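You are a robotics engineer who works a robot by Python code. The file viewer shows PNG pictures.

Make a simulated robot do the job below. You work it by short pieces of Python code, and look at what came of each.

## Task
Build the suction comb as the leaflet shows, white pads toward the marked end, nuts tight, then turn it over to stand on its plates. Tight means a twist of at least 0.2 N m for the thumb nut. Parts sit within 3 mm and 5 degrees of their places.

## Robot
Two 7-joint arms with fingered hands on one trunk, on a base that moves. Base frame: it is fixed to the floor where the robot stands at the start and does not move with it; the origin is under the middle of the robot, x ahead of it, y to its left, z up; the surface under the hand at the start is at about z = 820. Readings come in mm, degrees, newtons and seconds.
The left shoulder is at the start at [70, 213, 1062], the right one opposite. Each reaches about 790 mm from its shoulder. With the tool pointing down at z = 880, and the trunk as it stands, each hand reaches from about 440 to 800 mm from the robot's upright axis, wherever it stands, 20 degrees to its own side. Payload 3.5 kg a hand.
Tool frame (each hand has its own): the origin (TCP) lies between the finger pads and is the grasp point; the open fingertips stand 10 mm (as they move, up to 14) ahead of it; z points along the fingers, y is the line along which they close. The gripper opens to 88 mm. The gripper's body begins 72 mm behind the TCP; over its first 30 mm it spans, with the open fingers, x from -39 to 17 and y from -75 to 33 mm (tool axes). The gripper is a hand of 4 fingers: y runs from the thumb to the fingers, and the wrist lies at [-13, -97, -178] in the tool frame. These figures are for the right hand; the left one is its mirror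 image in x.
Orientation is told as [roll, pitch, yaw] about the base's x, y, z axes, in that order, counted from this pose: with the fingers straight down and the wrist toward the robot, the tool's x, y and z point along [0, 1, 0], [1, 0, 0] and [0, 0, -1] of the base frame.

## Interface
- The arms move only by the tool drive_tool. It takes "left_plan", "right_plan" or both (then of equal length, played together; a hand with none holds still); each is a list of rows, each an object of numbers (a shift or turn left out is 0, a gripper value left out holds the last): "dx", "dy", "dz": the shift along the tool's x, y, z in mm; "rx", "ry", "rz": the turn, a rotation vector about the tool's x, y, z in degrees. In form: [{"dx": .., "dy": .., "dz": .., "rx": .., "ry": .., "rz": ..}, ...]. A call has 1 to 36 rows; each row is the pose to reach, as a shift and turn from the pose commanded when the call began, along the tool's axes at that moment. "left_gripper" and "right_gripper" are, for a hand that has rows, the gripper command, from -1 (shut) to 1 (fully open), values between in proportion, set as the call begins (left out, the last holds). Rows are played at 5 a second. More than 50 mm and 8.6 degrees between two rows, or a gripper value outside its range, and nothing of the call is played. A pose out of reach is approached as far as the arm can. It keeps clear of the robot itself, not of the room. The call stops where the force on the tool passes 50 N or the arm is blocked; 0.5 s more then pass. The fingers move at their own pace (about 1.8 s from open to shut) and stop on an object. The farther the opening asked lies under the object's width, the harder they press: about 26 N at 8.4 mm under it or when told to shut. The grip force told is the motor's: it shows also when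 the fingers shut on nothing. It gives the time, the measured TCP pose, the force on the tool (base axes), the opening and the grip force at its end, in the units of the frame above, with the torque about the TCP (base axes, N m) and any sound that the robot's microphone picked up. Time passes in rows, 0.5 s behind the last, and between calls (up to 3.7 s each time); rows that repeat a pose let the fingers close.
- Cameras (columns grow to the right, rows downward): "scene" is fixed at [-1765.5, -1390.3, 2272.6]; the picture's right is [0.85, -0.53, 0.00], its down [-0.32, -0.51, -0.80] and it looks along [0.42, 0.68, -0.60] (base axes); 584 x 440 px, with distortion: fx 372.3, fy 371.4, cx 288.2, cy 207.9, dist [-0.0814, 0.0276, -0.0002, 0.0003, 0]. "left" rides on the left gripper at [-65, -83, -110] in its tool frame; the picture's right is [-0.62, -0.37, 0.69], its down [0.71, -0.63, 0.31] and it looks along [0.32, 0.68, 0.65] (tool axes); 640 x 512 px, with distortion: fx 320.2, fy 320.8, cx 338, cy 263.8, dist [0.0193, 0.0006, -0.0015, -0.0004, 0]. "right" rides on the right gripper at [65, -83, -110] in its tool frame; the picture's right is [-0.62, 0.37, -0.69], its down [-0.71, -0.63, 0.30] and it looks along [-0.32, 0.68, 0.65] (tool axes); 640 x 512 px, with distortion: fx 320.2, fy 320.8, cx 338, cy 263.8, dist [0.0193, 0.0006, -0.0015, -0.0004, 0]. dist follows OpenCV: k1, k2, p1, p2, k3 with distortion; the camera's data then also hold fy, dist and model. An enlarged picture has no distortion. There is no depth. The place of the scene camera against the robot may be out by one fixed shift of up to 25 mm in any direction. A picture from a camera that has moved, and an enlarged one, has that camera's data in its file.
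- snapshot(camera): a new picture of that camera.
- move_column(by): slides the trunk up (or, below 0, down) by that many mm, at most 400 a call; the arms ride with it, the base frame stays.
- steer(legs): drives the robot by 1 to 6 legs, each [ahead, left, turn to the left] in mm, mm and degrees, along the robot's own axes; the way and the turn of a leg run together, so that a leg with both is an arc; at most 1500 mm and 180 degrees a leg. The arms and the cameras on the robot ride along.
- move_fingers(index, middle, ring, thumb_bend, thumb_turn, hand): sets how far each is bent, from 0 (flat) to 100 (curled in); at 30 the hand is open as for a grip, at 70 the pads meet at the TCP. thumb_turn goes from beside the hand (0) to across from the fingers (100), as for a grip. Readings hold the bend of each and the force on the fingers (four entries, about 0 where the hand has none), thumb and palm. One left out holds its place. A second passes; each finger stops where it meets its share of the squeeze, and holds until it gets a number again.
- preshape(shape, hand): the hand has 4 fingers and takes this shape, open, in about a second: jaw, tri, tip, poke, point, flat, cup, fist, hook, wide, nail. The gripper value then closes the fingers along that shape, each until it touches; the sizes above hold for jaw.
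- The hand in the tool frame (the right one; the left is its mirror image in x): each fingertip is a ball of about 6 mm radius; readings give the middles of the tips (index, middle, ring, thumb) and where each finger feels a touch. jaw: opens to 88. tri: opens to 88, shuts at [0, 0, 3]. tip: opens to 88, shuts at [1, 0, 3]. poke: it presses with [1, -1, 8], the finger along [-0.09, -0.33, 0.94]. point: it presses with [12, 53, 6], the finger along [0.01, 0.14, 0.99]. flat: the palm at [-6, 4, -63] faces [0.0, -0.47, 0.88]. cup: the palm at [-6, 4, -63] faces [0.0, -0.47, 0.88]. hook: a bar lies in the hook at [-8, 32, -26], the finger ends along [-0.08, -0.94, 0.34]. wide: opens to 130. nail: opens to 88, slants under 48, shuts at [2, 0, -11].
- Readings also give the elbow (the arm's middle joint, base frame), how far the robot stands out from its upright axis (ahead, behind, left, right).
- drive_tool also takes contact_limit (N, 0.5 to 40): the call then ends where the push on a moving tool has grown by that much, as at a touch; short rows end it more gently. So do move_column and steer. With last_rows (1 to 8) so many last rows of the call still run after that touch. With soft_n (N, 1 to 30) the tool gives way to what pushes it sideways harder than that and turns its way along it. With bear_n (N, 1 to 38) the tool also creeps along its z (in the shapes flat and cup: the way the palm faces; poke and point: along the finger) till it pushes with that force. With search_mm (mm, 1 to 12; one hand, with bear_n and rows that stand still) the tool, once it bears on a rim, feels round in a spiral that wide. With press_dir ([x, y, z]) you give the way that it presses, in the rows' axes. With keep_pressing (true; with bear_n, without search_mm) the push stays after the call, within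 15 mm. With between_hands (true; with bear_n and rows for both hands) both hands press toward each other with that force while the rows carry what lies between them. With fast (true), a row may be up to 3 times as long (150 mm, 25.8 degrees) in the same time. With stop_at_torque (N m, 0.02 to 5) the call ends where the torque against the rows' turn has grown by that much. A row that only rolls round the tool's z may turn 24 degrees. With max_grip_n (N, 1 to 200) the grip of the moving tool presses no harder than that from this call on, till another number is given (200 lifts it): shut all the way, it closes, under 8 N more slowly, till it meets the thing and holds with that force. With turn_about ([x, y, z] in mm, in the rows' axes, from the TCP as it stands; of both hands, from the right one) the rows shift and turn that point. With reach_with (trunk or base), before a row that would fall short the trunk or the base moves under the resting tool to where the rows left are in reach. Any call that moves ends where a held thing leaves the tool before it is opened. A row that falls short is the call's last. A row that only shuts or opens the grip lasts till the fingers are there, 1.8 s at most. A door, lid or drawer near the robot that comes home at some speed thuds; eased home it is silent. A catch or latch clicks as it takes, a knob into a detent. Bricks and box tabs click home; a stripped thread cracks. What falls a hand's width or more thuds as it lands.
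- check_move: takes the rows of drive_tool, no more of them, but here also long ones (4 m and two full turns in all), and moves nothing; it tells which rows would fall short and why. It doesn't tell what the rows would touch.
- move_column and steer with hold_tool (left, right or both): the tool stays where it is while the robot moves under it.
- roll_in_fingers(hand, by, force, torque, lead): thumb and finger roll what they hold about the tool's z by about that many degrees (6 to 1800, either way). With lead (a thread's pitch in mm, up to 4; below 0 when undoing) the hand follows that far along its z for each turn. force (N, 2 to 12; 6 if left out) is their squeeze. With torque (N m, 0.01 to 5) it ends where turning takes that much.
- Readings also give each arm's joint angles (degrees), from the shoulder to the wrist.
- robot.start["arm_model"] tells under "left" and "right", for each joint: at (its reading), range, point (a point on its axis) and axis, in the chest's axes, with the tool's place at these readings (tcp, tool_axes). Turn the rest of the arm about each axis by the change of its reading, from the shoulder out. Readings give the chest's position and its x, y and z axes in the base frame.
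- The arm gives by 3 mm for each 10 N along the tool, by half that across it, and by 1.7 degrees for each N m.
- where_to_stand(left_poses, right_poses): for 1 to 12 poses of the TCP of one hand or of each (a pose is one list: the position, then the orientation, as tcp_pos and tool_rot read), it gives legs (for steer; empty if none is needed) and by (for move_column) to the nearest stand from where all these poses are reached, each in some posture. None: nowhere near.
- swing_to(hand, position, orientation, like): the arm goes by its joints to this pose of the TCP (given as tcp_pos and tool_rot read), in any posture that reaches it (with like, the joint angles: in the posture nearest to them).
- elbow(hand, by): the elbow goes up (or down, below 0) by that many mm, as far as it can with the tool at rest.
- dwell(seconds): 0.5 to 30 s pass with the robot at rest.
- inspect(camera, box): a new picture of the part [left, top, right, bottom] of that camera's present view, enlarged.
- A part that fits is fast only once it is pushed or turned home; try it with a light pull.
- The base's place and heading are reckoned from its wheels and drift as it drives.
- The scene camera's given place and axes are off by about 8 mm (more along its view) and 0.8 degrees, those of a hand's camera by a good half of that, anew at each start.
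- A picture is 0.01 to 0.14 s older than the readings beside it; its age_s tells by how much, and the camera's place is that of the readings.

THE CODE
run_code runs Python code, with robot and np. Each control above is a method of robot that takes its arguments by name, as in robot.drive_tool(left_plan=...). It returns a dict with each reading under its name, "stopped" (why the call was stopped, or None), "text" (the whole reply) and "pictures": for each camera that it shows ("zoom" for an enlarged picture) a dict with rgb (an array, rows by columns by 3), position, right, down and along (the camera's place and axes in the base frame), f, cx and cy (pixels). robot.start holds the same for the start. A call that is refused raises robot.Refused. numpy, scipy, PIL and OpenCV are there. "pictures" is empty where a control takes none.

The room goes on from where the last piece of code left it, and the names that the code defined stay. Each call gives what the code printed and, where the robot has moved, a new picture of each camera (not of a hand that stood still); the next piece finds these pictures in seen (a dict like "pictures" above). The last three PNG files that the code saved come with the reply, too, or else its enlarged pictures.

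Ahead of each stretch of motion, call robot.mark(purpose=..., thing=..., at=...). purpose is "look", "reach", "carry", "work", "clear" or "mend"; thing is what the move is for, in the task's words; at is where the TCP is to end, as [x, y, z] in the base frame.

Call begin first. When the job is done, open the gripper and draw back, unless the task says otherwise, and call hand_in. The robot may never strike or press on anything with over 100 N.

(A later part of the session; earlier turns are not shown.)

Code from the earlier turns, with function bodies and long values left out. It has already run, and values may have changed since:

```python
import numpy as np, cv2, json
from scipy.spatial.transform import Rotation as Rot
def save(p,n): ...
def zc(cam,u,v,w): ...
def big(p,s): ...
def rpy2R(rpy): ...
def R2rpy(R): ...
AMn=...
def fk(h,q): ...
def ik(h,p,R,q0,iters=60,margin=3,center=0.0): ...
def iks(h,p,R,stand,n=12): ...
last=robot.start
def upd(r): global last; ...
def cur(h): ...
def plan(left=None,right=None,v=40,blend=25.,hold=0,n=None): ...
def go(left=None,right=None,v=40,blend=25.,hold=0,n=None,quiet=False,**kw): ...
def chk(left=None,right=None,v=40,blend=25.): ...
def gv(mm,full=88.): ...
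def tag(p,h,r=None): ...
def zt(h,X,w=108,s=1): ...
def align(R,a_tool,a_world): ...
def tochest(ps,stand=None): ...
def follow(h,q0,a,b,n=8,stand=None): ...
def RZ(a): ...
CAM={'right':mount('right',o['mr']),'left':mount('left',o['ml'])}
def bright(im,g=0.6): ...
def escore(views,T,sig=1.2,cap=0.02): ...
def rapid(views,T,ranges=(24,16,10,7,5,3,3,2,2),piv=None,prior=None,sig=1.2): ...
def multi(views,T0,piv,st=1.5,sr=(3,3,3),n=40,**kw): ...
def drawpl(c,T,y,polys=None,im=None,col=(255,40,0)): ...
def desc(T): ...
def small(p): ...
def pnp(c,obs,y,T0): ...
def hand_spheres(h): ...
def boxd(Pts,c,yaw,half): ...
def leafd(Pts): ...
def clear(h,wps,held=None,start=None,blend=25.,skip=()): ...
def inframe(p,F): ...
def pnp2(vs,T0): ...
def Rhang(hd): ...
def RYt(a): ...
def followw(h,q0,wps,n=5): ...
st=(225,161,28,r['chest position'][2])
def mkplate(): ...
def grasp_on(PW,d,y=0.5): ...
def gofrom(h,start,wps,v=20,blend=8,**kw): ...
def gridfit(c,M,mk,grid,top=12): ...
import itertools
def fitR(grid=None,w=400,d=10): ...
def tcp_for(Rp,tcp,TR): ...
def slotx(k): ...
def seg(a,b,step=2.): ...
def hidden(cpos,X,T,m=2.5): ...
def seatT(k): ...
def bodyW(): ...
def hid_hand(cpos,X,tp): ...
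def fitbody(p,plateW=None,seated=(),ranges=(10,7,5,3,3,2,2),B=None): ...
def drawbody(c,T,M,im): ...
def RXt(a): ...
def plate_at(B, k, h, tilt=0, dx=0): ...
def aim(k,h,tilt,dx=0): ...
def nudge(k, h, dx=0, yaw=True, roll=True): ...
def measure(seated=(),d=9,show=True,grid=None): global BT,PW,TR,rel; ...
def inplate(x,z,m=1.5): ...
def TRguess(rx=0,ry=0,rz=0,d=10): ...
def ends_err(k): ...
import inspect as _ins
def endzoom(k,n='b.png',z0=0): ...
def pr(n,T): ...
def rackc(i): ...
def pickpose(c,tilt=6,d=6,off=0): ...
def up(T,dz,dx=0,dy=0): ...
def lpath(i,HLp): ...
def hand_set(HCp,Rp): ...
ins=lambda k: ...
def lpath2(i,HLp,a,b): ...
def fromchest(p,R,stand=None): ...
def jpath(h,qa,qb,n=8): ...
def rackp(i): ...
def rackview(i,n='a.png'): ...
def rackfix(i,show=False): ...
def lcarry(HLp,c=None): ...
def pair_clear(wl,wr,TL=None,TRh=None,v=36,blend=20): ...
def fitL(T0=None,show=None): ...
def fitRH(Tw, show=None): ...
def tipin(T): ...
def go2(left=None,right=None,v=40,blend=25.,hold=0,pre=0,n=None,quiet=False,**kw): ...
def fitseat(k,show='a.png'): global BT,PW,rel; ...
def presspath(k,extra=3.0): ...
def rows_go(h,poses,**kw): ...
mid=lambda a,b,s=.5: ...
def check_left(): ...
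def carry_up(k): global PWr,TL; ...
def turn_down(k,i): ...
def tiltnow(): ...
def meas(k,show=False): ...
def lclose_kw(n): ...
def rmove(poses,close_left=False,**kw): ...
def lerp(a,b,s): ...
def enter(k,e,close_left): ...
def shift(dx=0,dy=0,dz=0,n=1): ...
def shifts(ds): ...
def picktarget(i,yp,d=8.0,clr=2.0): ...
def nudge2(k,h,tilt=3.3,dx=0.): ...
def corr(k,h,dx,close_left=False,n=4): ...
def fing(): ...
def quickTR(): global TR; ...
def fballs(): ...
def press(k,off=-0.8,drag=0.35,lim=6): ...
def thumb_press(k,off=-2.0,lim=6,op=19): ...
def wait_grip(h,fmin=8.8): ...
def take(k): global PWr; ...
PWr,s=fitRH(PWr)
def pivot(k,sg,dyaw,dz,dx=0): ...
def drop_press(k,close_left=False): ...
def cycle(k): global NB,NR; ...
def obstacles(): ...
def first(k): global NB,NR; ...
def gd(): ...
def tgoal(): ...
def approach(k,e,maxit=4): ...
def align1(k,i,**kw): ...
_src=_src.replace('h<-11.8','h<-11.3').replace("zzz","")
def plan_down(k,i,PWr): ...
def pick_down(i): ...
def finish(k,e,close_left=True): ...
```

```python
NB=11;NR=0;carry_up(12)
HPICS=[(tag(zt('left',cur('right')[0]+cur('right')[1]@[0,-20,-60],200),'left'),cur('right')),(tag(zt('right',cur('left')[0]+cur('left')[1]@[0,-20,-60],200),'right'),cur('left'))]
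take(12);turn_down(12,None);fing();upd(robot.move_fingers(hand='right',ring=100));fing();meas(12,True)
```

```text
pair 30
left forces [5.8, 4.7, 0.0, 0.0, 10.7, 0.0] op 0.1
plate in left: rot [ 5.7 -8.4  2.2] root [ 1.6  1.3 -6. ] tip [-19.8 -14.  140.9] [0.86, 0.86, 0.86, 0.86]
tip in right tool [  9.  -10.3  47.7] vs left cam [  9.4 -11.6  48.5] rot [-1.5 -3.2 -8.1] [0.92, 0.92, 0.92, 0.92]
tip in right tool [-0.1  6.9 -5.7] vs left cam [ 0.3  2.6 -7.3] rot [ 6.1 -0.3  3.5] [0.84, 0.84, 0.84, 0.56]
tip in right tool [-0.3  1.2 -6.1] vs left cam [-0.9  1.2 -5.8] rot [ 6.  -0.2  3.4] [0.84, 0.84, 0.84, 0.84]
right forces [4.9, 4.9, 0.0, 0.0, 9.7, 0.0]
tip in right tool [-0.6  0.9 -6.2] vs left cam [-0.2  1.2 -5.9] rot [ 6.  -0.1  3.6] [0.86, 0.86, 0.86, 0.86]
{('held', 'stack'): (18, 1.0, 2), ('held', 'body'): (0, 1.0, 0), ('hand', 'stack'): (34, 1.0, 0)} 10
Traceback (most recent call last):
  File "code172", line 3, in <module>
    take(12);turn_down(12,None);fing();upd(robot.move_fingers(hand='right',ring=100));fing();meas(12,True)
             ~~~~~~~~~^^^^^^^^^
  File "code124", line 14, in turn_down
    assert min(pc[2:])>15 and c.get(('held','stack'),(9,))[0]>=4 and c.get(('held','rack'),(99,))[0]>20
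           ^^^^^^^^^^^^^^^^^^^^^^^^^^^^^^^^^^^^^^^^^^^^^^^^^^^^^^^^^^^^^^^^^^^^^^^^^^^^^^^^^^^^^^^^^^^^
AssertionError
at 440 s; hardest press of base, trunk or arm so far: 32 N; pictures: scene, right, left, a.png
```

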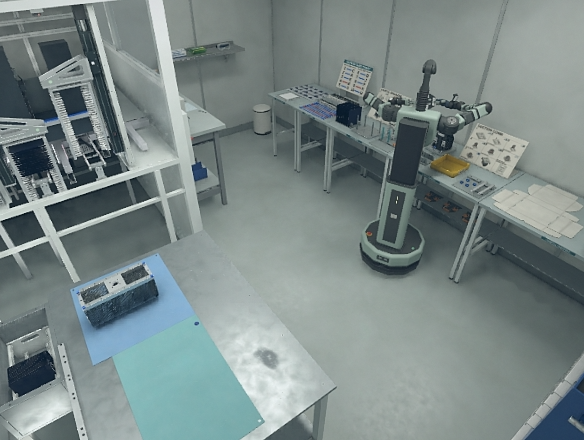

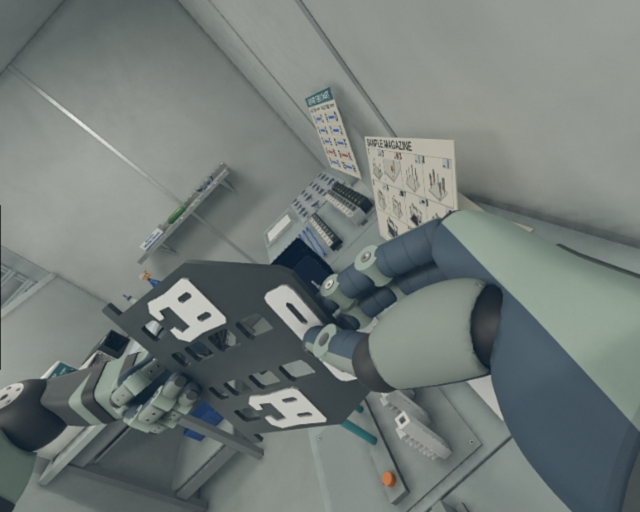

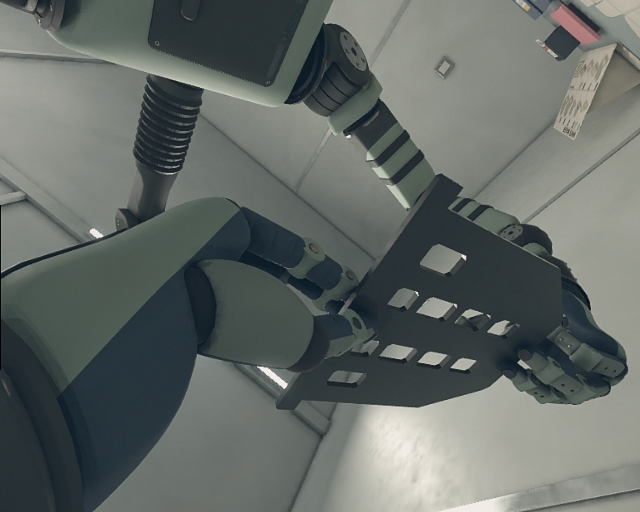

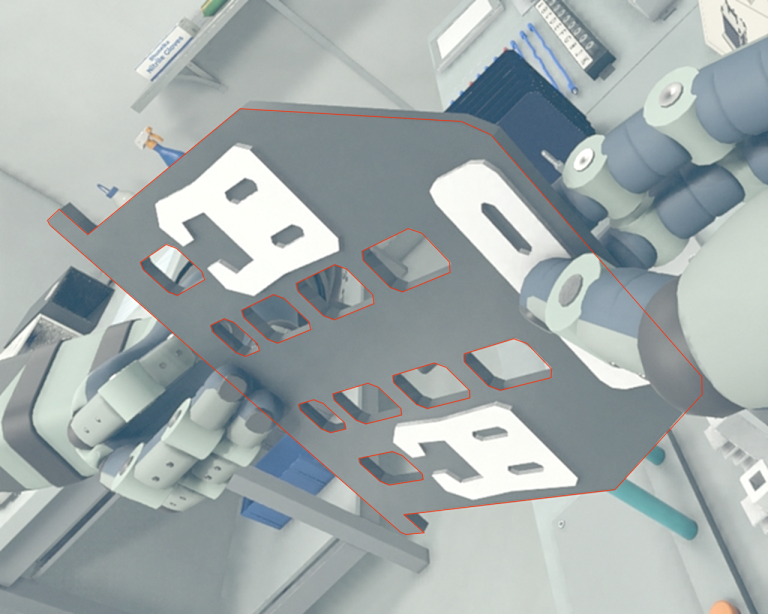

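```python
import time
B=bodyW();W=lambda x,y,z:B[0]+B[1]@[x,y,z]
STUD={'NL':W(-91.9,71.9,0),'NR':W(-91.9,-71.9,0),'FL':W(91.9,71.9,0),'FR':W(91.9,-71.9,0)}
_q={}
def mg2(h,p,rpy,stand,key):
    c=np.array([stand[0],stand[1],stand[3]]);Rz=RZ(stand[2]);pl=Rz.T@(np.array(p,float)-c);Rl=Rz.T@rpy2R(rpy);rg=AMn[h]['rg'];best=-1
    seeds=[_q[key]] if key in _q else []
    seeds+=[np.array([110,20,40,95,20*(1 if h=='right' else -1),0,0.]),np.array([80,30,60,90,0,0,0.])]
    for q0 in seeds:
        q,ep,er=ik(h,pl,Rl,q0,iters=35,center=0.3,margin=1)
        if ep<2 and er<1:
            m=np.minimum(q-rg[:,0],rg[:,1]-q).min()
            if m>best: best=m;_q[key]=q
            if m>12: break
    return int(best)
up18=np.array([0,0,18])
tasks=[('right',(473,-242,843),[(0,0,94)]),('right',(478,-294,843),[(0,0,94)]),('right',STUD['NR']+[2,0,8],[(8,0,89)]),('right',STUD['NL']+[2,0,8],[(8,0,89)]),
('right',(560,-195,832),[(0,0,a) for a in(10,60)]),('right',STUD['NR']+up18,[(0,0,-42)]),('right',STUD['FR']+up18,[(0,0,48)]),
('left',(503,-126,832),[(0,0,a) for a in(-90,-50)]),('left',(567,-132,832),[(0,0,a) for a in(-80,-45)]),('left',STUD['NL']+up18,[(0,0,42)]),('left',STUD['FL']+up18,[(0,0,-48)])]
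t0=time.time()
for stand in [(225,161,28,1261),(225,161,28,1160),(225,161,10,1200),(225,161,0,1200),(225,161,-10,1200),(200,240,4,1200),(200,240,-10,1200),(225,200,-20,1200),(240,120,0,1200),(240,120,-15,1200),(200,260,15,1200)]:
    print(stand,[max(mg2(h,p,r,stand,(j,r)) for r in rs) for j,(h,p,rs) in enumerate(tasks)])
print(time.time()-t0)
```

```text
(225, 161, 28, 1261) [29, 19, 50, 31, 26, 13, 45, -1, -1, 11, -1]
(225, 161, 28, 1160) [12, 19, 44, 36, 13, 14, 49, -1, -1, 11, -1]
(225, 161, 10, 1200) [27, 21, 31, 9, 32, 1, 20, -1, -1, 24, -1]
(225, 161, 0, 1200) [29, 37, 19, -1, 34, -1, -1, 1, 1, 28, 11]
(225, 161, -10, 1200) [32, 33, 3, -1, 39, -1, -1, 11, 12, 29, 46]
(200, 240, 4, 1200) [27, 27, 35, 12, 34, 4, -1, -1, -1, 18, -1]
(200, 240, -10, 1200) [31, 31, 12, -1, 41, 1, -1, -1, -1, 27, 36]
(225, 200, -20, 1200) [32, 31, -1, -1, 44, -1, -1, 15, 16, 22, 63]
(240, 120, 0, 1200) [28, 28, 16, -1, 25, 2, -1, 8, 8, 33, 25]
(240, 120, -15, 1200) [34, 32, -1, -1, 33, -1, -1, 23, 25, 21, 55]
(200, 260, 15, 1200) [20, 15, 55, 34, 25, 16, 41, -1, -1, 7, -1]
1.7452642917633057
at 440 s; hardest press of base, trunk or arm so far: 32 N; pictures: none, as the robot has not moved
```

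```python
qL=np.array(last['left_joint angles']);tgt=W(0,72,5);best=[];dtool=np.array([0.2,0.42,0.9]);dtool/=np.linalg.norm(dtool)
for cp in itertools.product((480,540,600),(500,560),(1130,1200)):
    cp=np.array(cp,float);dw=tgt-cp;dw/=np.linalg.norm(dw);R0=align(cur('left')[1],dtool,dw)
    for a in range(-90,91,20):
        R=Rot.from_rotvec(dw*a,degrees=True).as_matrix()@R0;T=(cp-R@CAM['left'][0],R)
        q,tr,mm,er=follow('left',qL,cur('left'),T,4)
        if er<.5 and mm>10: best.append((tr,mm,cp,a,T,q))
best.sort(key=lambda x:x[0])
for b in best[:8]: print(round(b[0]),round(b[1]),b[2],b[3],b[4][0].round(),np.round(R2rpy(b[4][1])),b[5].round())
```

```text
68 27 [ 600.  560. 1130.] 90 [ 694.  467. 1060.] [-24.  24.  33.] [ 123.    7.   10.   79.  -39.  -38. -113.]
69 29 [ 600.  560. 1130.] 70 [ 705.  478. 1061.] [-27.  37.  45.] [116.  14.  19.  72. -34. -43. -98.]
71 25 [ 480.  560. 1130.] 50 [ 610.  504. 1081.] [-40.  45.  56.] [ 132.   33.   10.  105.  -32.  -24. -102.]
74 24 [ 480.  560. 1130.] 70 [ 603.  490. 1082.] [-36.  29.  46.] [ 137.   21.    1.  110.  -40.  -20. -116.]
74 31 [ 600.  560. 1130.] 50 [ 713.  492. 1059.] [-26.  51.  60.] [110.  19.  29.  67. -28. -46. -85.]
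76 27 [ 480.  560. 1130.] 30 [ 614.  519. 1076.] [-40.  61.  67.] [125.  43.  20. 102. -25. -26. -90.]
79 32 [ 600.  560. 1130.] 30 [ 716.  506. 1053.] [-17.  65.  82.] [105.  24.  37.  64. -22. -46. -74.]
83 28 [ 480.  560. 1130.] 10 [ 613.  532. 1067.] [-27.  77.  92.] [117.  52.  31. 101. -18. -25. -78.]
at 440 s; hardest press of base, trunk or arm so far: 32 N; pictures: none, as the robot has not moved
```

```python
LOBS=(np.array([590.,505,1110]),best[3][4][1])
wl0,wr,TRe=plan_down(12,None,PWr);wl=[wl0[0],(np.array([540.,520,1200]),lerp(cur('left'),LOBS,.35)[1]),LOBS]
print(pair_clear(wl,wr,None,TRe,v=34),clear('left',wl,blend=20));chk(left=wl,right=wr,v=34,blend=20)
print(np.degrees(Rot.from_matrix(cur('left')[1].T@LOBS[1]).magnitude()))
q,tr,mm,er=followw('left',qL,[cur('left')]+wl);print(q.round(),tr,mm,er)
```

```text
[52, 54, 50, 46, 45, 37, 35, 39, 50, 64, 80, 92, 103, 115, 127, 140, 153, 165, 173, 179, 183, 178, 173, 169, 164, 159, 156, 154, 154, 154] {}
rows 30
left hand would fall short: row 10, 11, 12, 13, 14, 15, 16, 17, 18, 19, 20, 21, 22, 23, 24, 25, 26, 27, 28, 29, 30 (row 10: joint 5, 7 at its end (1 is at the shoulder); short by 7.0 mm and 8.0 degrees; another posture of the arm reaches the last pose; with reach_with the robot looks for a place from which the rows are in reach)
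right hand would fall short: row 20, 21, 22, 23, 24, 25, 26, 27, 28, 29, 30 (row 20: joint 3 at its end (1 is at the shoulder); short by 8.0 mm and 5.0 degrees; no clear posture reaches the last pose from here; it does with the base 200.0 mm ahead and 0.0 to the left; with reach_with the robot looks for a place from which the rows are in reach)
left fingertips at the last pose, as now bent (base frame): [[484.0, 480.0, 1330.0], [481.0, 473.0, 1320.0], [514.0, 497.0, 1275.0], [476.0, 485.0, 1321.0]]
right fingertips at the last pose, as now bent (base frame): [[793.0, 443.0, 1454.0], [798.0, 457.0, 1458.0], [839.0, 468.0, 1422.0], [791.0, 454.0, 1447.0]]
164.3842661105209
[ 152.  -12.  145.  142.  -82. -113. -170.] 221.3493845045964 2.0 494.7044616219757
at 440 s; hardest press of base, trunk or arm so far: 32 N; pictures: scene
```

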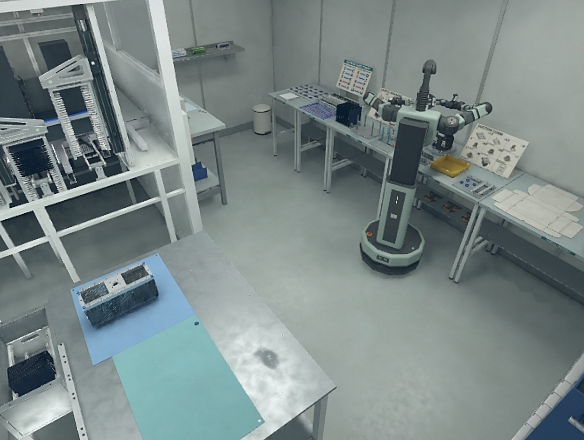

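```python
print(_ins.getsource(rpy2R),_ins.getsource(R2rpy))
R0=np.array([[0,1,0],[1,0,0],[0,0,-1.]])
import types
used=set()
for n_,f_ in list(globals().items()):
    if isinstance(f_,types.FunctionType) and f_.__globals__ is globals():
        def names(co):
            s=set(co.co_names)
            for c_ in co.co_consts:
                if isinstance(c_,types.CodeType): s|=names(c_)
            return s
        used|={x for x in names(f_.__code__) if x in globals() and not callable(globals()[x]) and not isinstance(globals()[x],types.ModuleType)}
print(sorted(used))
print(np.round(R2rpy(cur('left')[1])),last['left_tool_rot'])
```

```text
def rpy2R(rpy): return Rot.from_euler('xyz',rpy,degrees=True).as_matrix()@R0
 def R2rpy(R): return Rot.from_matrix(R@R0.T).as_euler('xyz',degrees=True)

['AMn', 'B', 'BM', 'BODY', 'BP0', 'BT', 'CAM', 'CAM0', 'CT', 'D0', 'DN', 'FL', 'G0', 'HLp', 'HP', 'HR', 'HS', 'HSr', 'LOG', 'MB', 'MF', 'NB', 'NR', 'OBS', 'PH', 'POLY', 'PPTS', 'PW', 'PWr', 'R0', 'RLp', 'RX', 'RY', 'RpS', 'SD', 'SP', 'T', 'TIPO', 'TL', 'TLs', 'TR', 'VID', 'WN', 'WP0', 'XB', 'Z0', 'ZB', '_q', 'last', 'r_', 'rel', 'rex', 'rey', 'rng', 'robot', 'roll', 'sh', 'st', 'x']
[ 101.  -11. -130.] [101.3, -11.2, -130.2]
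at 440 s; hardest press of base, trunk or arm so far: 32 N; pictures: none, as the robot has not moved
```

```python
def obs_search(h,tgt,cps,dt=(0.2,0.42,0.9),n=8):
    q0=np.array(last[h+'_joint angles']);out=[];dt=np.array(dt,float)*[1 if h=='left' else -1,1,1];dt/=np.linalg.norm(dt)
    for cp in cps:
        cp=np.array(cp,float);dw=tgt-cp;dw/=np.linalg.norm(dw);Ra=align(cur(h)[1],dt,dw)
        for a in range(-90,91,20):
            R=Rot.from_rotvec(dw*a,degrees=True).as_matrix()@Ra;T=(cp-R@CAM[h][0],R)
            q,tr,mm,er=follow(h,q0,cur(h),T,4)
            if er<.5 and mm>8: out.append((tr,mm,cp,a,T,q))
    out.sort(key=lambda x:x[0])
    for b in out[:n]: print(round(b[0]),round(b[1]),b[2],b[3],b[4][0].round(),np.round(R2rpy(b[4][1])),b[5].round())
    return out
best=obs_search('left',W(0,72,5),list(itertools.product((440,500,560),(540,600),(1150,1230))))
```

```text
54 29 [ 560.  600. 1150.] -50 [ 670.  520. 1088.] [ 19. -13. -79.] [119.  26.  24.  76. -30. -49. -98.]
55 30 [ 500.  600. 1150.] -50 [ 621.  529. 1097.] [ 21. -16. -74.] [ 129.   35.   17.   94.  -27.  -40. -104.]
55 28 [ 560.  600. 1150.] -30 [ 661.  508. 1089.] [ 29.  -2. -94.] [ 126.   19.   12.   83.  -38.  -44. -112.]
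56 29 [ 440.  600. 1150.] -50 [ 569.  538. 1106.] [ 23. -19. -70.] [ 140.   46.   10.  108.  -23.  -35. -111.]
58 30 [ 440.  600. 1150.] -70 [ 573.  552. 1101.] [  8. -27. -52.] [ 130.   57.   25.  104.  -12.  -37. -100.]
58 26 [ 500.  600. 1150.] -30 [ 613.  516. 1098.] [ 32.  -4. -88.] [ 135.   25.    5.   99.  -37.  -35. -118.]
59 30 [ 500.  600. 1150.] -70 [ 626.  544. 1093.] [  7. -24. -57.] [121.  43.  29.  90. -19. -42. -92.]
59 29 [ 560.  600. 1230.] -30 [ 653.  512. 1153.] [ 24.   3. -95.] [ 135.   17.   13.   81.  -34.  -54. -106.]
at 440 s; hardest press of base, trunk or arm so far: 32 N; pictures: none, as the robot has not moved
```

```python
LOBS=(np.array([580.,535,1110]),rpy2R([24,-16,-75]))
wl0,wr,TRe=plan_down(12,None,PWr);wl=[wl0[0],(np.array([540.,520,1215]),lerp(cur('left'),LOBS,.35)[1]),LOBS]
pc=pair_clear(wl,wr,None,TRe,v=34);print(pc,clear('left',wl,blend=20),clear('right',wr,TRe,blend=20))
tx=robot.check_move(**plan(wl,wr,34,20))['text'];print(tx)
assert 'every row is in reach' in tx and min(pc[2:])>15
robot.mark(purpose='carry',thing='plate 12',at=wr[-1][0].round().tolist())
go2(left=wl,right=wr,v=34,blend=20,pre=1,left_gripper=gv(16))
fing();upd(robot.move_fingers(hand='right',ring=100));fing();e=meas(12,True)
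```

```text
[0, 22, 29, 28, 42, 64, 90, 115, 134, 152, 170, 182, 183, 169, 155, 143, 133, 133, 136, 136] {} {('held', 'stack'): (18, 1.0, 2), ('held', 'body'): (0, 1.0, 0), ('hand', 'stack'): (34, 1.0, 0)}
every row is in reach
left fingertips at the last pose, as now bent (base frame): [[576.0, 527.0, 1108.0], [586.0, 531.0, 1112.0], [570.0, 552.0, 1167.0], [578.0, 539.0, 1108.0]]
right fingertips at the last pose, as now bent (base frame): [[749.0, 323.0, 1013.0], [749.0, 308.0, 1012.0], [730.0, 291.0, 1062.0], [738.0, 316.0, 1012.0]]
t 446.4 stopped: None 
  left [578.4, 533.7, 1110.8] [23.8, -15.8, -74.7] F [-0.2, -0.1, 0.5] T [0.0, -0.03, 0.0] op 15.6 gf 0.0 q [136, 51, 25, 107, -4, -39, -119]
  right [743.5, 313.6, 1015.0] [4.2, -10.1, 0.4] F [0.1, 0.8, -0.9] T [0.0, 0.01, 0.02] op 0.5 gf 11.4 q [129, -10, 31, 110, 52, 16, 49]
  >> ['hardest press of base, trunk or arm so far: 32 N']
   t 446.4 0.5 11.4 [4.7, 5.2, 9.9] [[7.0, 4.0, 3.1], [-7.3, 4.7, 3.4], [0.4, -5.5, 2.2]]
   t 447.3 0.0 9.9 [4.7, 5.2, 10.0] [[7.0, 4.0, 3.1], [-7.3, 4.7, 3.4], [0.4, -5.5, 2.2]]
plate in right: rot [ 6.16 -2.38  3.71] tip [-0.6  0.9 -5.3] root [ -6.2 -15.3 142.9] [0.85, 0.85, 0.85, 0.85]
 body [815.6 313.3 845.6] -1.09 0.84 | root in body [-62.29   3.37  25.67] rot [ 2.17 -3.82 -1.82]
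  ends [[-7.94, 3.28, 28.39], [-12.2, 3.45, 22.95]] tilt 3.82
at 447 s; hardest press of base, trunk or arm so far: 32 N; pictures: scene, right, left, a.png
```

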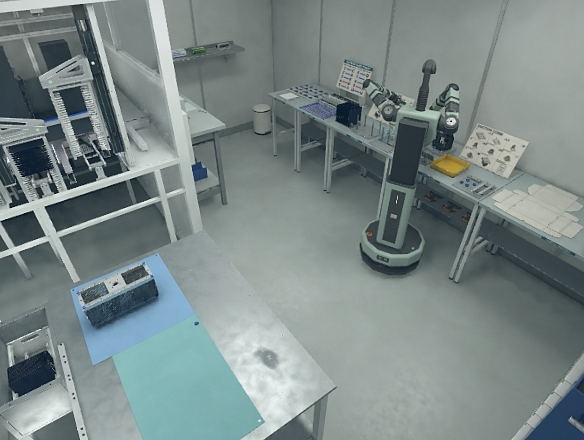

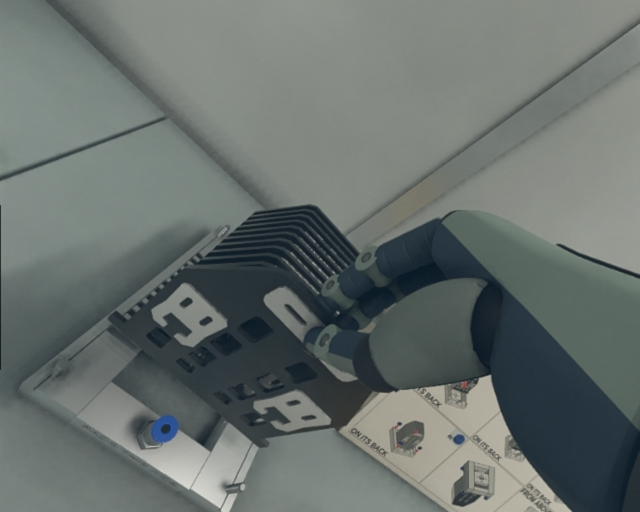

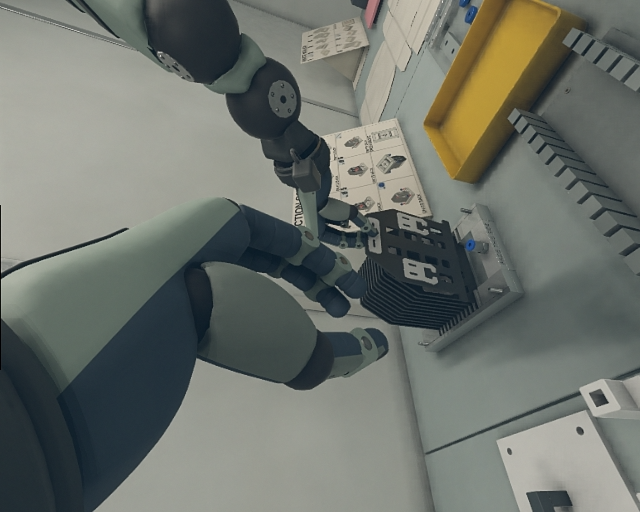

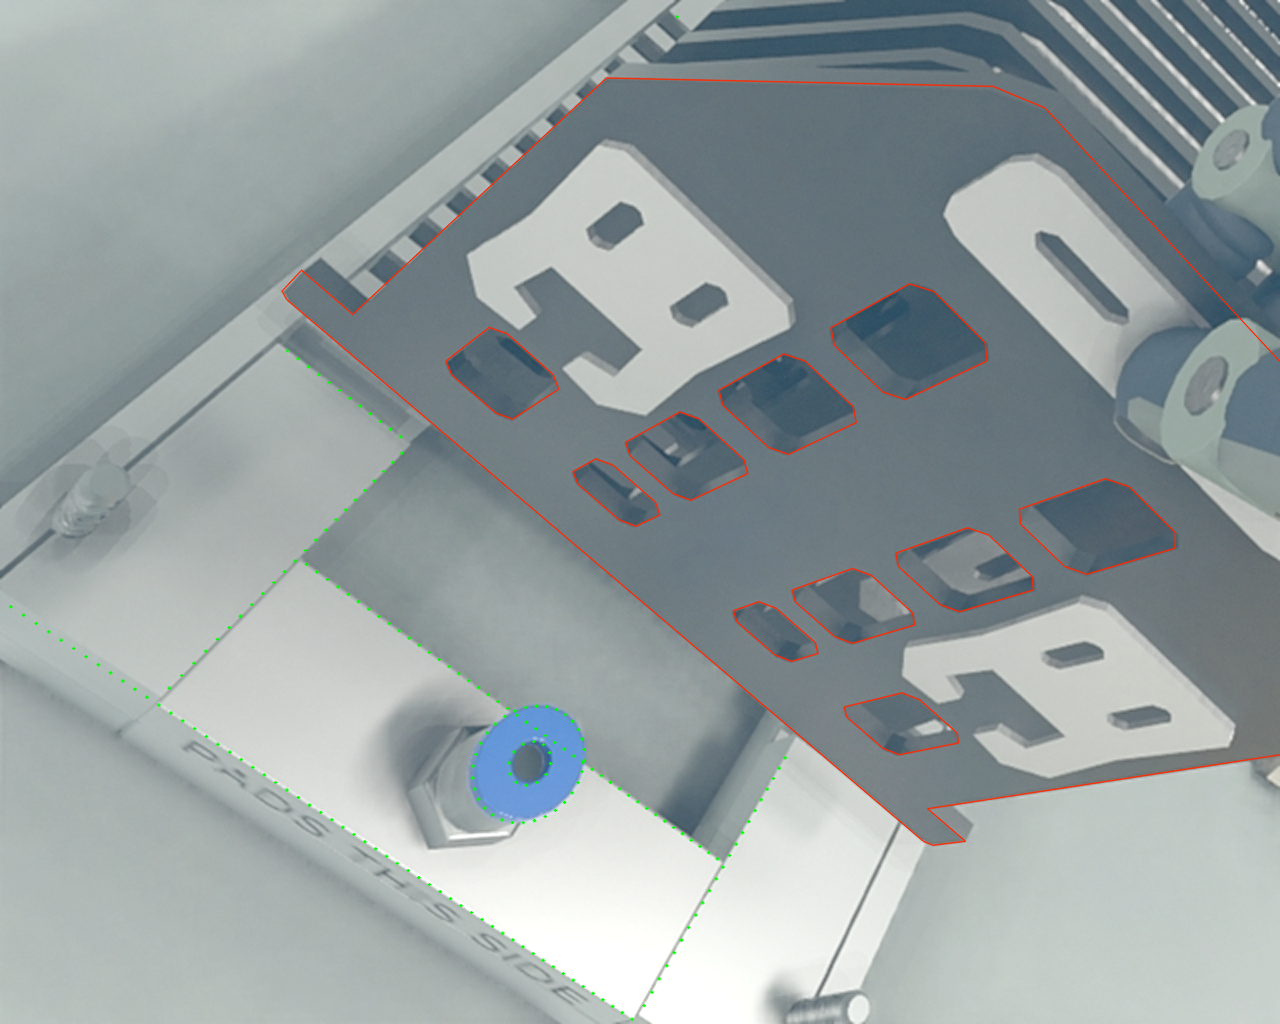

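```python
e=align1(12,None);endzoom(12,'c.png');e=approach(12,e);endzoom(12)
```

```text
plate in right: rot [ 6.3  -2.18  3.66] tip [-0.6  0.9 -5.2] root [ -5.7 -15.6 143. ] [0.85, 0.85, 0.85, 0.85]
 body [816.5 312.8 845.2] -0.98 0.81 | root in body [-52.37   2.74   4.52] rot [ 0.65 -3.5  -0.21]
  ends [[0.09, 2.73, 5.31], [-0.39, 2.74, 3.72]] tilt 3.5
   t 449.2 0.0 10.1 [4.7, 5.2, 10.0] [[7.0, 4.0, 3.1], [-7.3, 4.7, 3.4], [0.4, -5.5, 2.2]]
plate in right: rot [ 6.36 -1.95  3.65] tip [-0.7  1.  -5.2] root [ -5.2 -15.7 143. ] [0.86, 0.86, 0.86, 0.86]
 body [816.8 312.7 844.9] -1.02 0.83 | root in body [-50.47   1.08   1.39] rot [-0.02 -3.63  0.33]
  ends [[1.36, 1.08, 1.35], [2.15, 1.08, 1.42]] tilt 3.63
plate in right: rot [ 6.39 -2.17  3.65] tip [-0.6  1.  -5.2] root [ -5.7 -15.8 143. ] [0.85, 0.85, 0.85, 0.85]
 body [816.  313.1 845.6] -0.95 0.84 | root in body [-51.59   0.36   1.74] rot [-0.33 -3.61 -0.18]
  ends [[0.86, 0.35, 1.34], [0.4, 0.36, 2.14]] tilt 3.61
plate in right: rot [ 6.5  -2.02  3.6 ] tip [-0.6  0.9 -5.3] root [ -5.3 -16.1 142.9] [0.87, 0.87, 0.87, 0.87]
 body [816.1 313.6 844.8] -0.96 0.83 | root in body [-52.31  -0.4   -1.84] rot [-0.19 -3.35 -0.1 ]
  ends [[0.05, -0.4, -2.06], [-0.21, -0.4, -1.61]] tilt 3.35
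[[7.5, 0.9, 2.6], [-8.2, 0.4, 3.5], None, [-0.6, -2.4, 1.7]]
at 453 s; hardest press of base, trunk or arm so far: 32 N; pictures: scene, right, c.png, a.png, b.png
```

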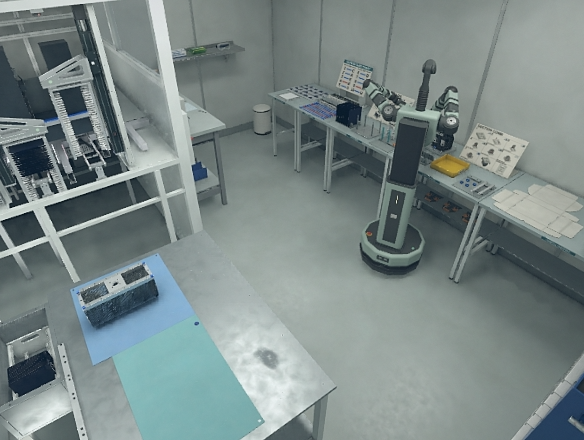

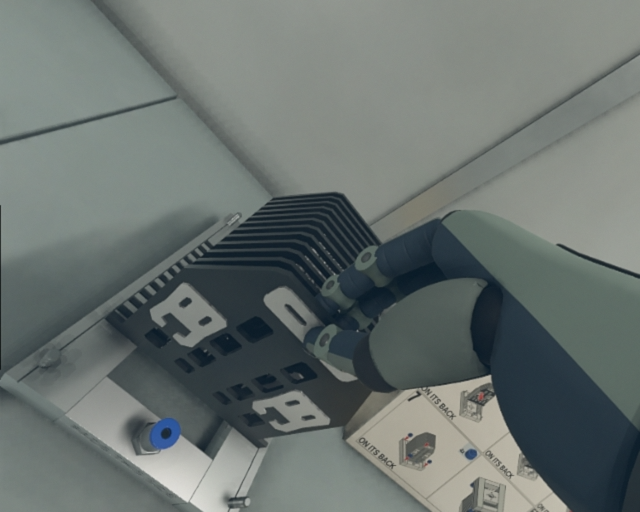

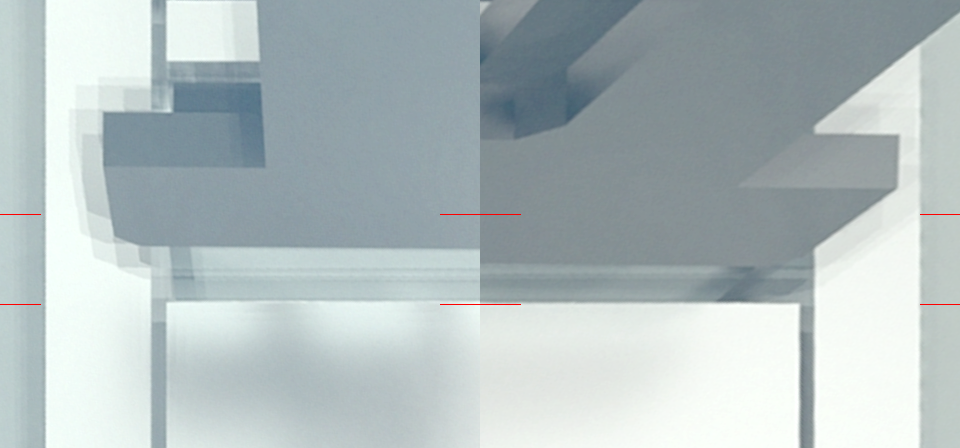

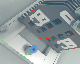

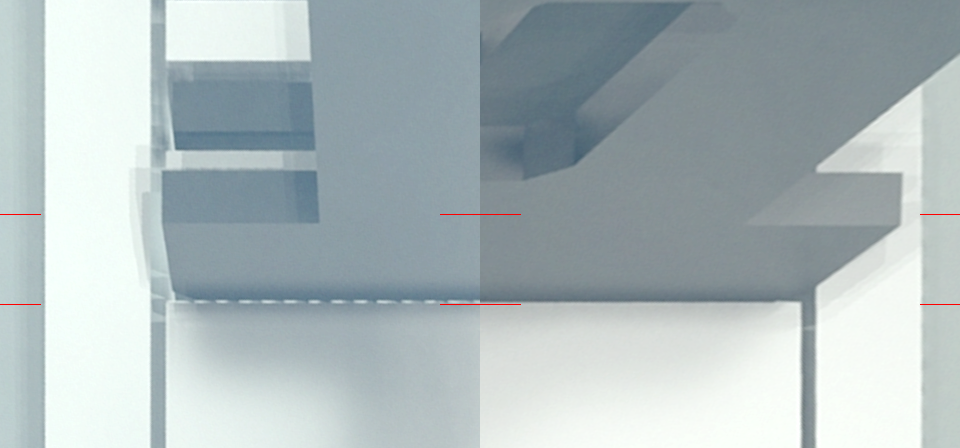

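```python
exec(_src.replace('tl<-1.3','tl<-0.6'))
drop_press(12,False)
z=zt('left',W(-10,30,60),200,2);save(bright(z['rgb']),'b.png')
```

```text
release None None [None, None, None, [-0.5, -5.4, 5.5]] 8.8 [-1.1, -0.7, 0.3]
seat 12 dx 0.77 y -0.01 h -10.98 rot [0.41 2.12 0.2 ] 0.84 0.82 body [816.4 311.8 844.6] -1.12
t 456.9 stopped: stopped in row 7 (right hand): the force on the tool changed by as much as was asked; the commanded pose now lies on the row's line, as far along as the tool got HEARD snap
  right [783.1, 316.2, 996.1] [0.6, -13.0, 1.6] F [-2.6, -1.0, 4.9] T [-0.02, 0.16, 0.01] op 18.5 gf 0.0 q [122, -9, 29, 101, 53, 18, 40]
  >> ['hardest press of base, trunk or arm so far: 32 N']
[None, None, None, [-0.7, -20.4, 10.7]] [0.0, 0.0, 0.0, 0.0, 5.3, 0.0]
seat 12 dx 0.63 y -0.24 h -12.68 rot [0.07 0.87 0.18] 0.85 0.77 body [817.2 312.9 844.1] -1.11
at 457 s; hardest press of base, trunk or arm so far: 32 N; pictures: scene, right, a.png, b.png
```

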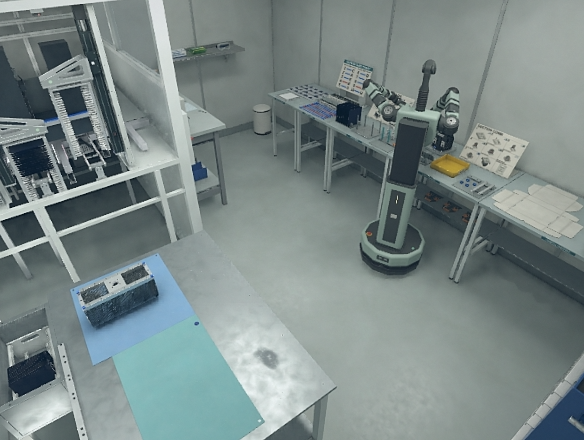

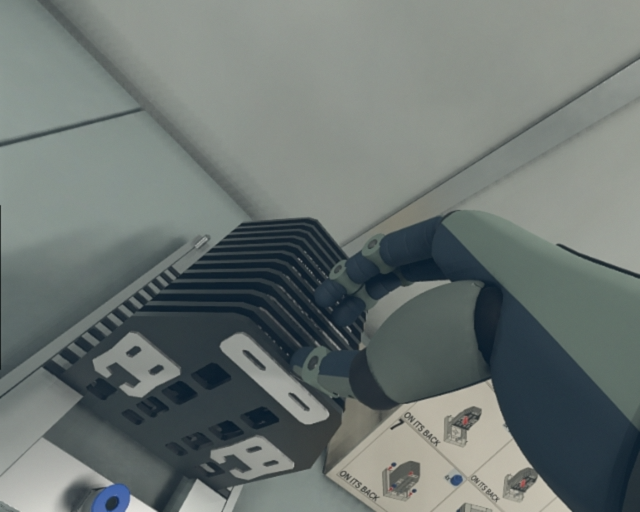

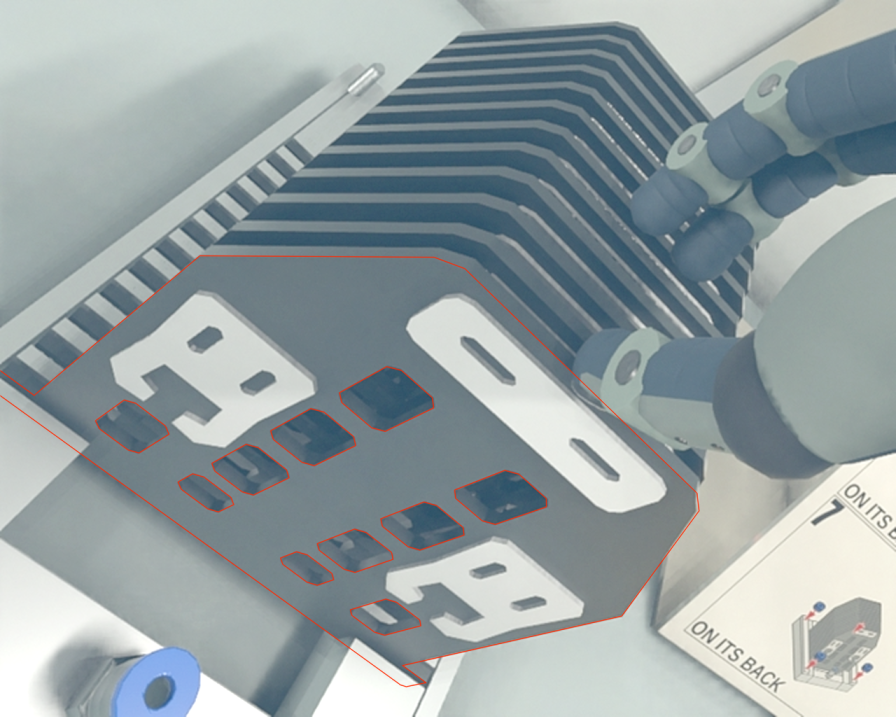

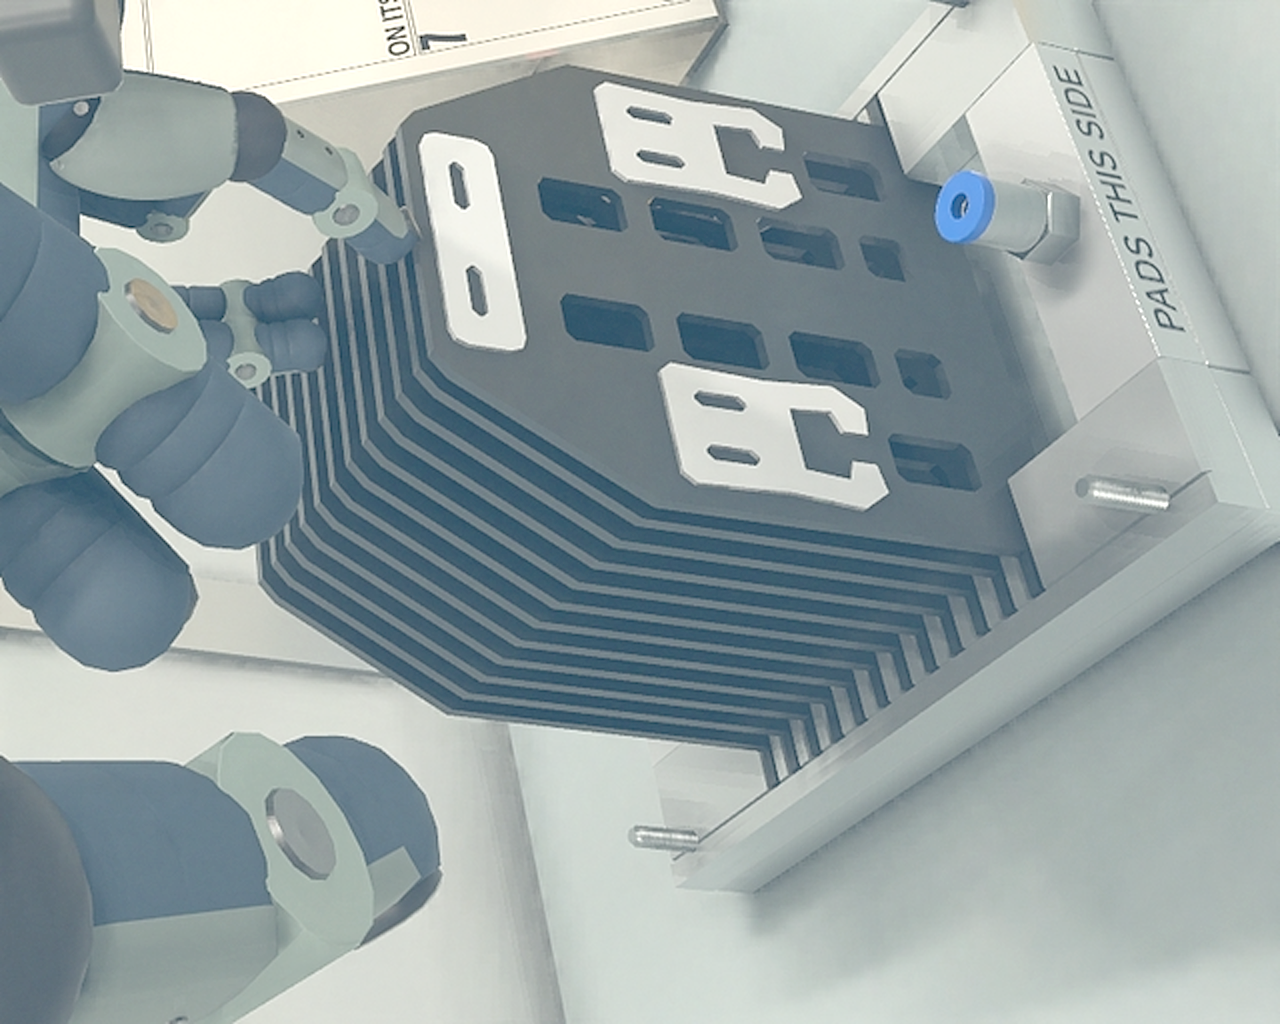

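```python
NB=12;NR=0
t,R=cur('right')
wr=[(t+[-3,0,30],R),(np.array([690.,170,1040]),rpy2R([0,-6,35])),(np.array([520.,-160,975]),rpy2R([0,0,85])),(np.array([476.,-242,905]),rpy2R([0,0,93.7]))]
print(clear('right',wr));chk(right=wr,v=45)
q,tr,mm,er=followw('right',np.array(last['right_joint angles']),[cur('right')]+wr);print(q.round(),tr,mm,er, fromchest(fk('right',q)[2][3],np.eye(3))[0])
```

```text
{('hand', 'stack'): (3, 0.0, 0)}
rows 19
right hand would fall short: row 7, 8, 9, 10, 11, 12, 13, 14, 15, 16, 17, 18, 19 (row 7: joint 4 at its end (1 is at the shoulder); short by 30.0 mm and 4.0 degrees; another posture of the arm reaches the last pose; with reach_with the robot looks for a place from which the rows are in reach)
right fingertips at the last pose, as now bent (base frame): [[469.0, -226.0, 899.0], [483.0, -225.0, 899.0], [498.0, -247.0, 949.0], [478.0, -260.0, 899.0]]
[ -16.  112.   77.  103.  -46.  -42. -148.] 360.77169825903184 2.0 19.96366340718762 [ 532.23 -240.29 1340.31]
at 457 s; hardest press of base, trunk or arm so far: 32 N; pictures: scene
```

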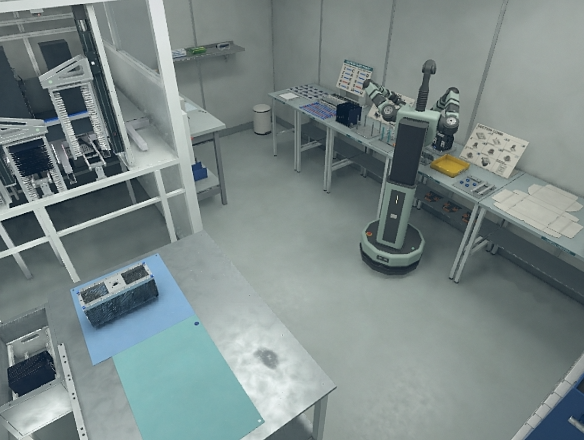

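```python
print(last['right_joint angles'],fromchest(fk('right',np.array(last['right_joint angles']))[2][0],np.eye(3))[0])
def sols(h,p,rpy,stand=None,n=14,top=5):
    o=iks(h,np.array(p,float),rpy2R(rpy),stand or st,n=n);seen_=[]
    for m,q,el in o:
        if all(np.abs(q-x).max()>20 for x in seen_): seen_.append(q);print('   ',round(m),q.round(),el.round())
        if len(seen_)>=top: break
    return seen_
for nm,p,r in(('bar1',(473,-242,843),(0,0,94)),('bar2',(478,-294,843),(0,0,94)),('placeR',STUD['NR']+[0,0,25],(8,0,89)),('placeL',STUD['NL']+[0,0,25],(8,0,89))):
    print(nm);sols('right',p,r)
print(rpy2R([8,0,89])[:,2])
```

```text
[121.8, -8.9, 29.1, 100.7, 53.0, 17.9, 40.3] [ 352.92   63.55 1259.8 ]
bar1
    26 [ -23.  100.   86.   94.  -46.  -38. -146.] [ 530. -253. 1283.]
    18 [ 102.   78.  -54.   91.  -66.  -31. -137.] [ 560. -235. 1252.]
    18 [  11.  103.   63.   96.  -31.  -41. -154.] [ 503. -265. 1299.]
    8 [ 89. 129.  48.  93.  57. -34. 164.] [ 347. -290. 1242.]
bar2
    33 [  14.   96.   50.   79.  -51.  -47. -139.] [ 505. -267. 1266.]
    20 [ 143.   87.  -88.   76.  -64.  -43. -132.] [ 518. -261. 1249.]
    19 [ 91. 123.  45.  76.  63. -43. 153.] [ 378. -291. 1235.]
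    15 [ 104.   86.  -53.   74.  -69.  -40. -129.] [ 523. -258. 1241.]
    11 [  78.   85.  -30.   72.  -73.  -38. -126.] [ 527. -255. 1233.]
placeR
    53 [101.  32.  24.  91.  -8. -16. -82.] [ 680.   -4. 1285.]
    42 [104.  19.   5.  89. -29. -12. -69.] [ 674.   50. 1302.]
    41 [  66.   49.   92.   87.   43.   -8. -114.] [ 656.  -81. 1174.]
    28 [103.   5. -15.  86. -50.  -5. -56.] [ 658.  111. 1297.]
placeL
    44 [ 78.  21.  74.  65.  32. -14. -99.] [ 667.   62. 1192.]
    41 [ 87.  18.  51.  68.  13. -19. -83.] [ 670.   79. 1228.]
    18 [ 96.  -5.  -2.  64. -38. -12. -38.] [ 633.  166. 1264.]
[-0.14  0.   -0.99]
at 457 s; hardest press of base, trunk or arm so far: 32 N; pictures: none, as the robot has not moved
```

```python
def qik(h,T,q0,stand=None):
    p,R=tochest(T,stand);q,ep,er=ik(h,p,R,np.array(q0,float),iters=60,center=0.0,margin=4);assert ep<1.5 and er<1,(ep,er);return q
def armpts(h,q,stand=None):
    Pj=fk(h,q)[2];el,wr_=fromchest(Pj[3],np.eye(3),stand)[0],fromchest(Pj[5],np.eye(3),stand)[0];return np.array([el+(wr_-el)*s for s in np.linspace(0,1,8)])
def armclear(h,qs,stand=None):
    out={}
    for q in qs:
        A=armpts(h,q,stand)
        for n,d in [(n,boxd(A,*o)) for n,*o in obstacles()]+[('leaflet',leafd(A))]: out[n]=min(out.get(n,999),int(d.min()-55))
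    return {k:v for k,v in out.items() if v<80}
def jway(h,Ta,Tb,qa,qb,n=6,zmin=None):
    qa=qik(h,Ta,qa);qb=qik(h,Tb,qb);ws=jpath(h,qa,qb,n);qs=[qa+(qb-qa)*s for s in np.linspace(0,1,12)]
    print('joint travel',(qb-qa).round(),'arm clear',armclear(h,qs))
    return ws
Tpre=(np.array([476.,-242,905]),rpy2R([0,0,93.7]));Ta=(t+[-12,-10,45],R)
for qb in([102,78,-54,91,-66,-31,-137],[89,90,-20,91,-50,-31,-150],[40,95,30,95,-40,-40,-150]):
    try: ws=jway('right',Ta,Tpre,last['right_joint angles'],qb)
    except AssertionError as ex_: print('no',ex_);continue
    print([w[0].round().tolist()+np.round(R2rpy(w[1])).tolist() for w in ws]);print(clear('right',ws));chk(right=ws,v=45)
```

```text
joint travel [ -22.   77. -104.   -9. -135.  -45. -176.] arm clear {}
[[771.0, 306.0, 1041.0, 1.0, -13.0, 2.0], [798.0, 195.0, 969.0, -9.0, 6.0, 9.0], [785.0, 81.0, 911.0, -7.0, 22.0, 23.0], [739.0, -30.0, 871.0, 3.0, 28.0, 43.0], [664.0, -127.0, 854.0, 11.0, 22.0, 63.0], [572.0, -201.0, 864.0, 10.0, 11.0, 79.0], [476.0, -242.0, 905.0, -0.0, 0.0, 94.0]]
{('hand', 'stack'): (3, 0.0, 0), ('hand', 'tray'): (0, 0.55, 0), ('hand', 'table'): (23, 0.7, 0)}
rows 21
every row is in reach
right fingertips at the last pose, as now bent (base frame): [[469.0, -226.0, 899.0], [483.0, -225.0, 899.0], [498.0, -247.0, 949.0], [478.0, -260.0, 899.0]]
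joint travel [ -22.   77. -104.   -9. -134.  -45. -176.] arm clear {}
[[771.0, 306.0, 1041.0, 1.0, -13.0, 2.0], [798.0, 195.0, 969.0, -9.0, 6.0, 9.0], [785.0, 81.0, 911.0, -8.0, 22.0, 23.0], [739.0, -30.0, 871.0, 3.0, 28.0, 43.0], [664.0, -127.0, 854.0, 11.0, 22.0, 63.0], [572.0, -201.0, 864.0, 10.0, 11.0, 79.0], [476.0, -242.0, 905.0, -0.0, 0.0, 94.0]]
{('hand', 'stack'): (3, 0.0, 0), ('hand', 'tray'): (0, 0.55, 0), ('hand', 'table'): (23, 0.7, 0)}
rows 21
every row is in reach
right fingertips at the last pose, as now bent (base frame): [[469.0, -226.0, 899.0], [483.0, -225.0, 899.0], [498.0, -247.0, 949.0], [478.0, -260.0, 899.0]]
joint travel [-104.  126.   32.   -0.  -63.  -61. -204.] arm clear {'tray': 21, 'table': 62}
[[771.0, 306.0, 1041.0, 1.0, -13.0, 2.0], [677.0, 246.0, 909.0, -3.0, 23.0, 16.0], [585.0, 191.0, 846.0, 23.0, 41.0, 46.0], [527.0, 124.0, 818.0, 47.0, 30.0, 69.0], [496.0, 26.0, 805.0, 46.0, 11.0, 72.0], [479.0, -105.0, 825.0, 27.0, -2.0, 76.0], [476.0, -242.0, 905.0, 0.0, 0.0, 94.0]]
{('hand', 'stack'): (3, 0.0, 0), ('hand', 'body'): (35, 0.35, 3), ('hand', 'tray'): (-48, 0.71, 3), ('hand', 'table'): (-25, 0.68, 0), ('hand', 'rackbase'): (-1, 0.45, 1)}
rows 25
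every row is in reach
right fingertips at the last pose, as now bent (base frame): [[469.0, -226.0, 899.0], [483.0, -225.0, 899.0], [498.0, -247.0, 949.0], [478.0, -260.0, 899.0]]
at 457 s; hardest press of base, trunk or arm so far: 32 N; pictures: scene
```

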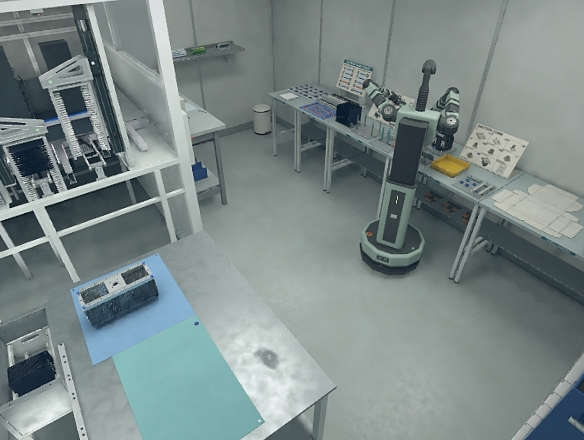

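```python
def P_(p,r): return (np.array(p,float),rpy2R(r))
ws=[Ta,P_((775,185,1015),(0,-2,25)),P_((740,40,965),(0,4,55)),P_((670,-105,935),(2,4,76)),P_((572,-203,918),(2,2,87)),Tpre]
c=clear('right',ws,blend=30);print(c);tx=robot.check_move(**plan(None,ws,45,30))['text'];print(tx)
q,tr,mm,er=followw('right',np.array(last['right_joint angles']),[cur('right')]+ws);print(q.round(),tr,mm,er)
assert 'every row is in reach' in tx and all(v[0]>20 or v[1]<.05 for v in c.values())
robot.mark(purpose='reach',thing='first bar',at=[473,-242,845])
go(right=ws,v=45,blend=30,right_gripper=gv(30));print(last['right_elbow'])
p=tag(zc('right',400,370,440),'right');save(bright(big(p,2)['rgb']),'a.png')
```

```text
{('hand', 'stack'): (3, 0.0, 0)}
every row is in reach
right fingertips at the last pose, as now bent (base frame): [[469.0, -226.0, 899.0], [483.0, -225.0, 899.0], [498.0, -247.0, 949.0], [478.0, -260.0, 899.0]]
[ -17.  111.   78.  103.  -48.  -42. -147.] 296.2482612978998 19.93329839223881 1.3802976902400626e-10
t 462.0 stopped: None 
  right [475.4, -241.1, 903.5] [0.2, -0.2, 93.6] F [0.7, -0.2, 0.1] T [-0.01, 0.0, -0.03] op 29.2 gf 0.1 q [146, 70, -93, 102, -59, -39, -143]
  >> ['hardest press of base, trunk or arm so far: 32 N']
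[556.7, -232.9, 1320.7]
at 462 s; hardest press of base, trunk or arm so far: 32 N; pictures: scene, right, a.png
```

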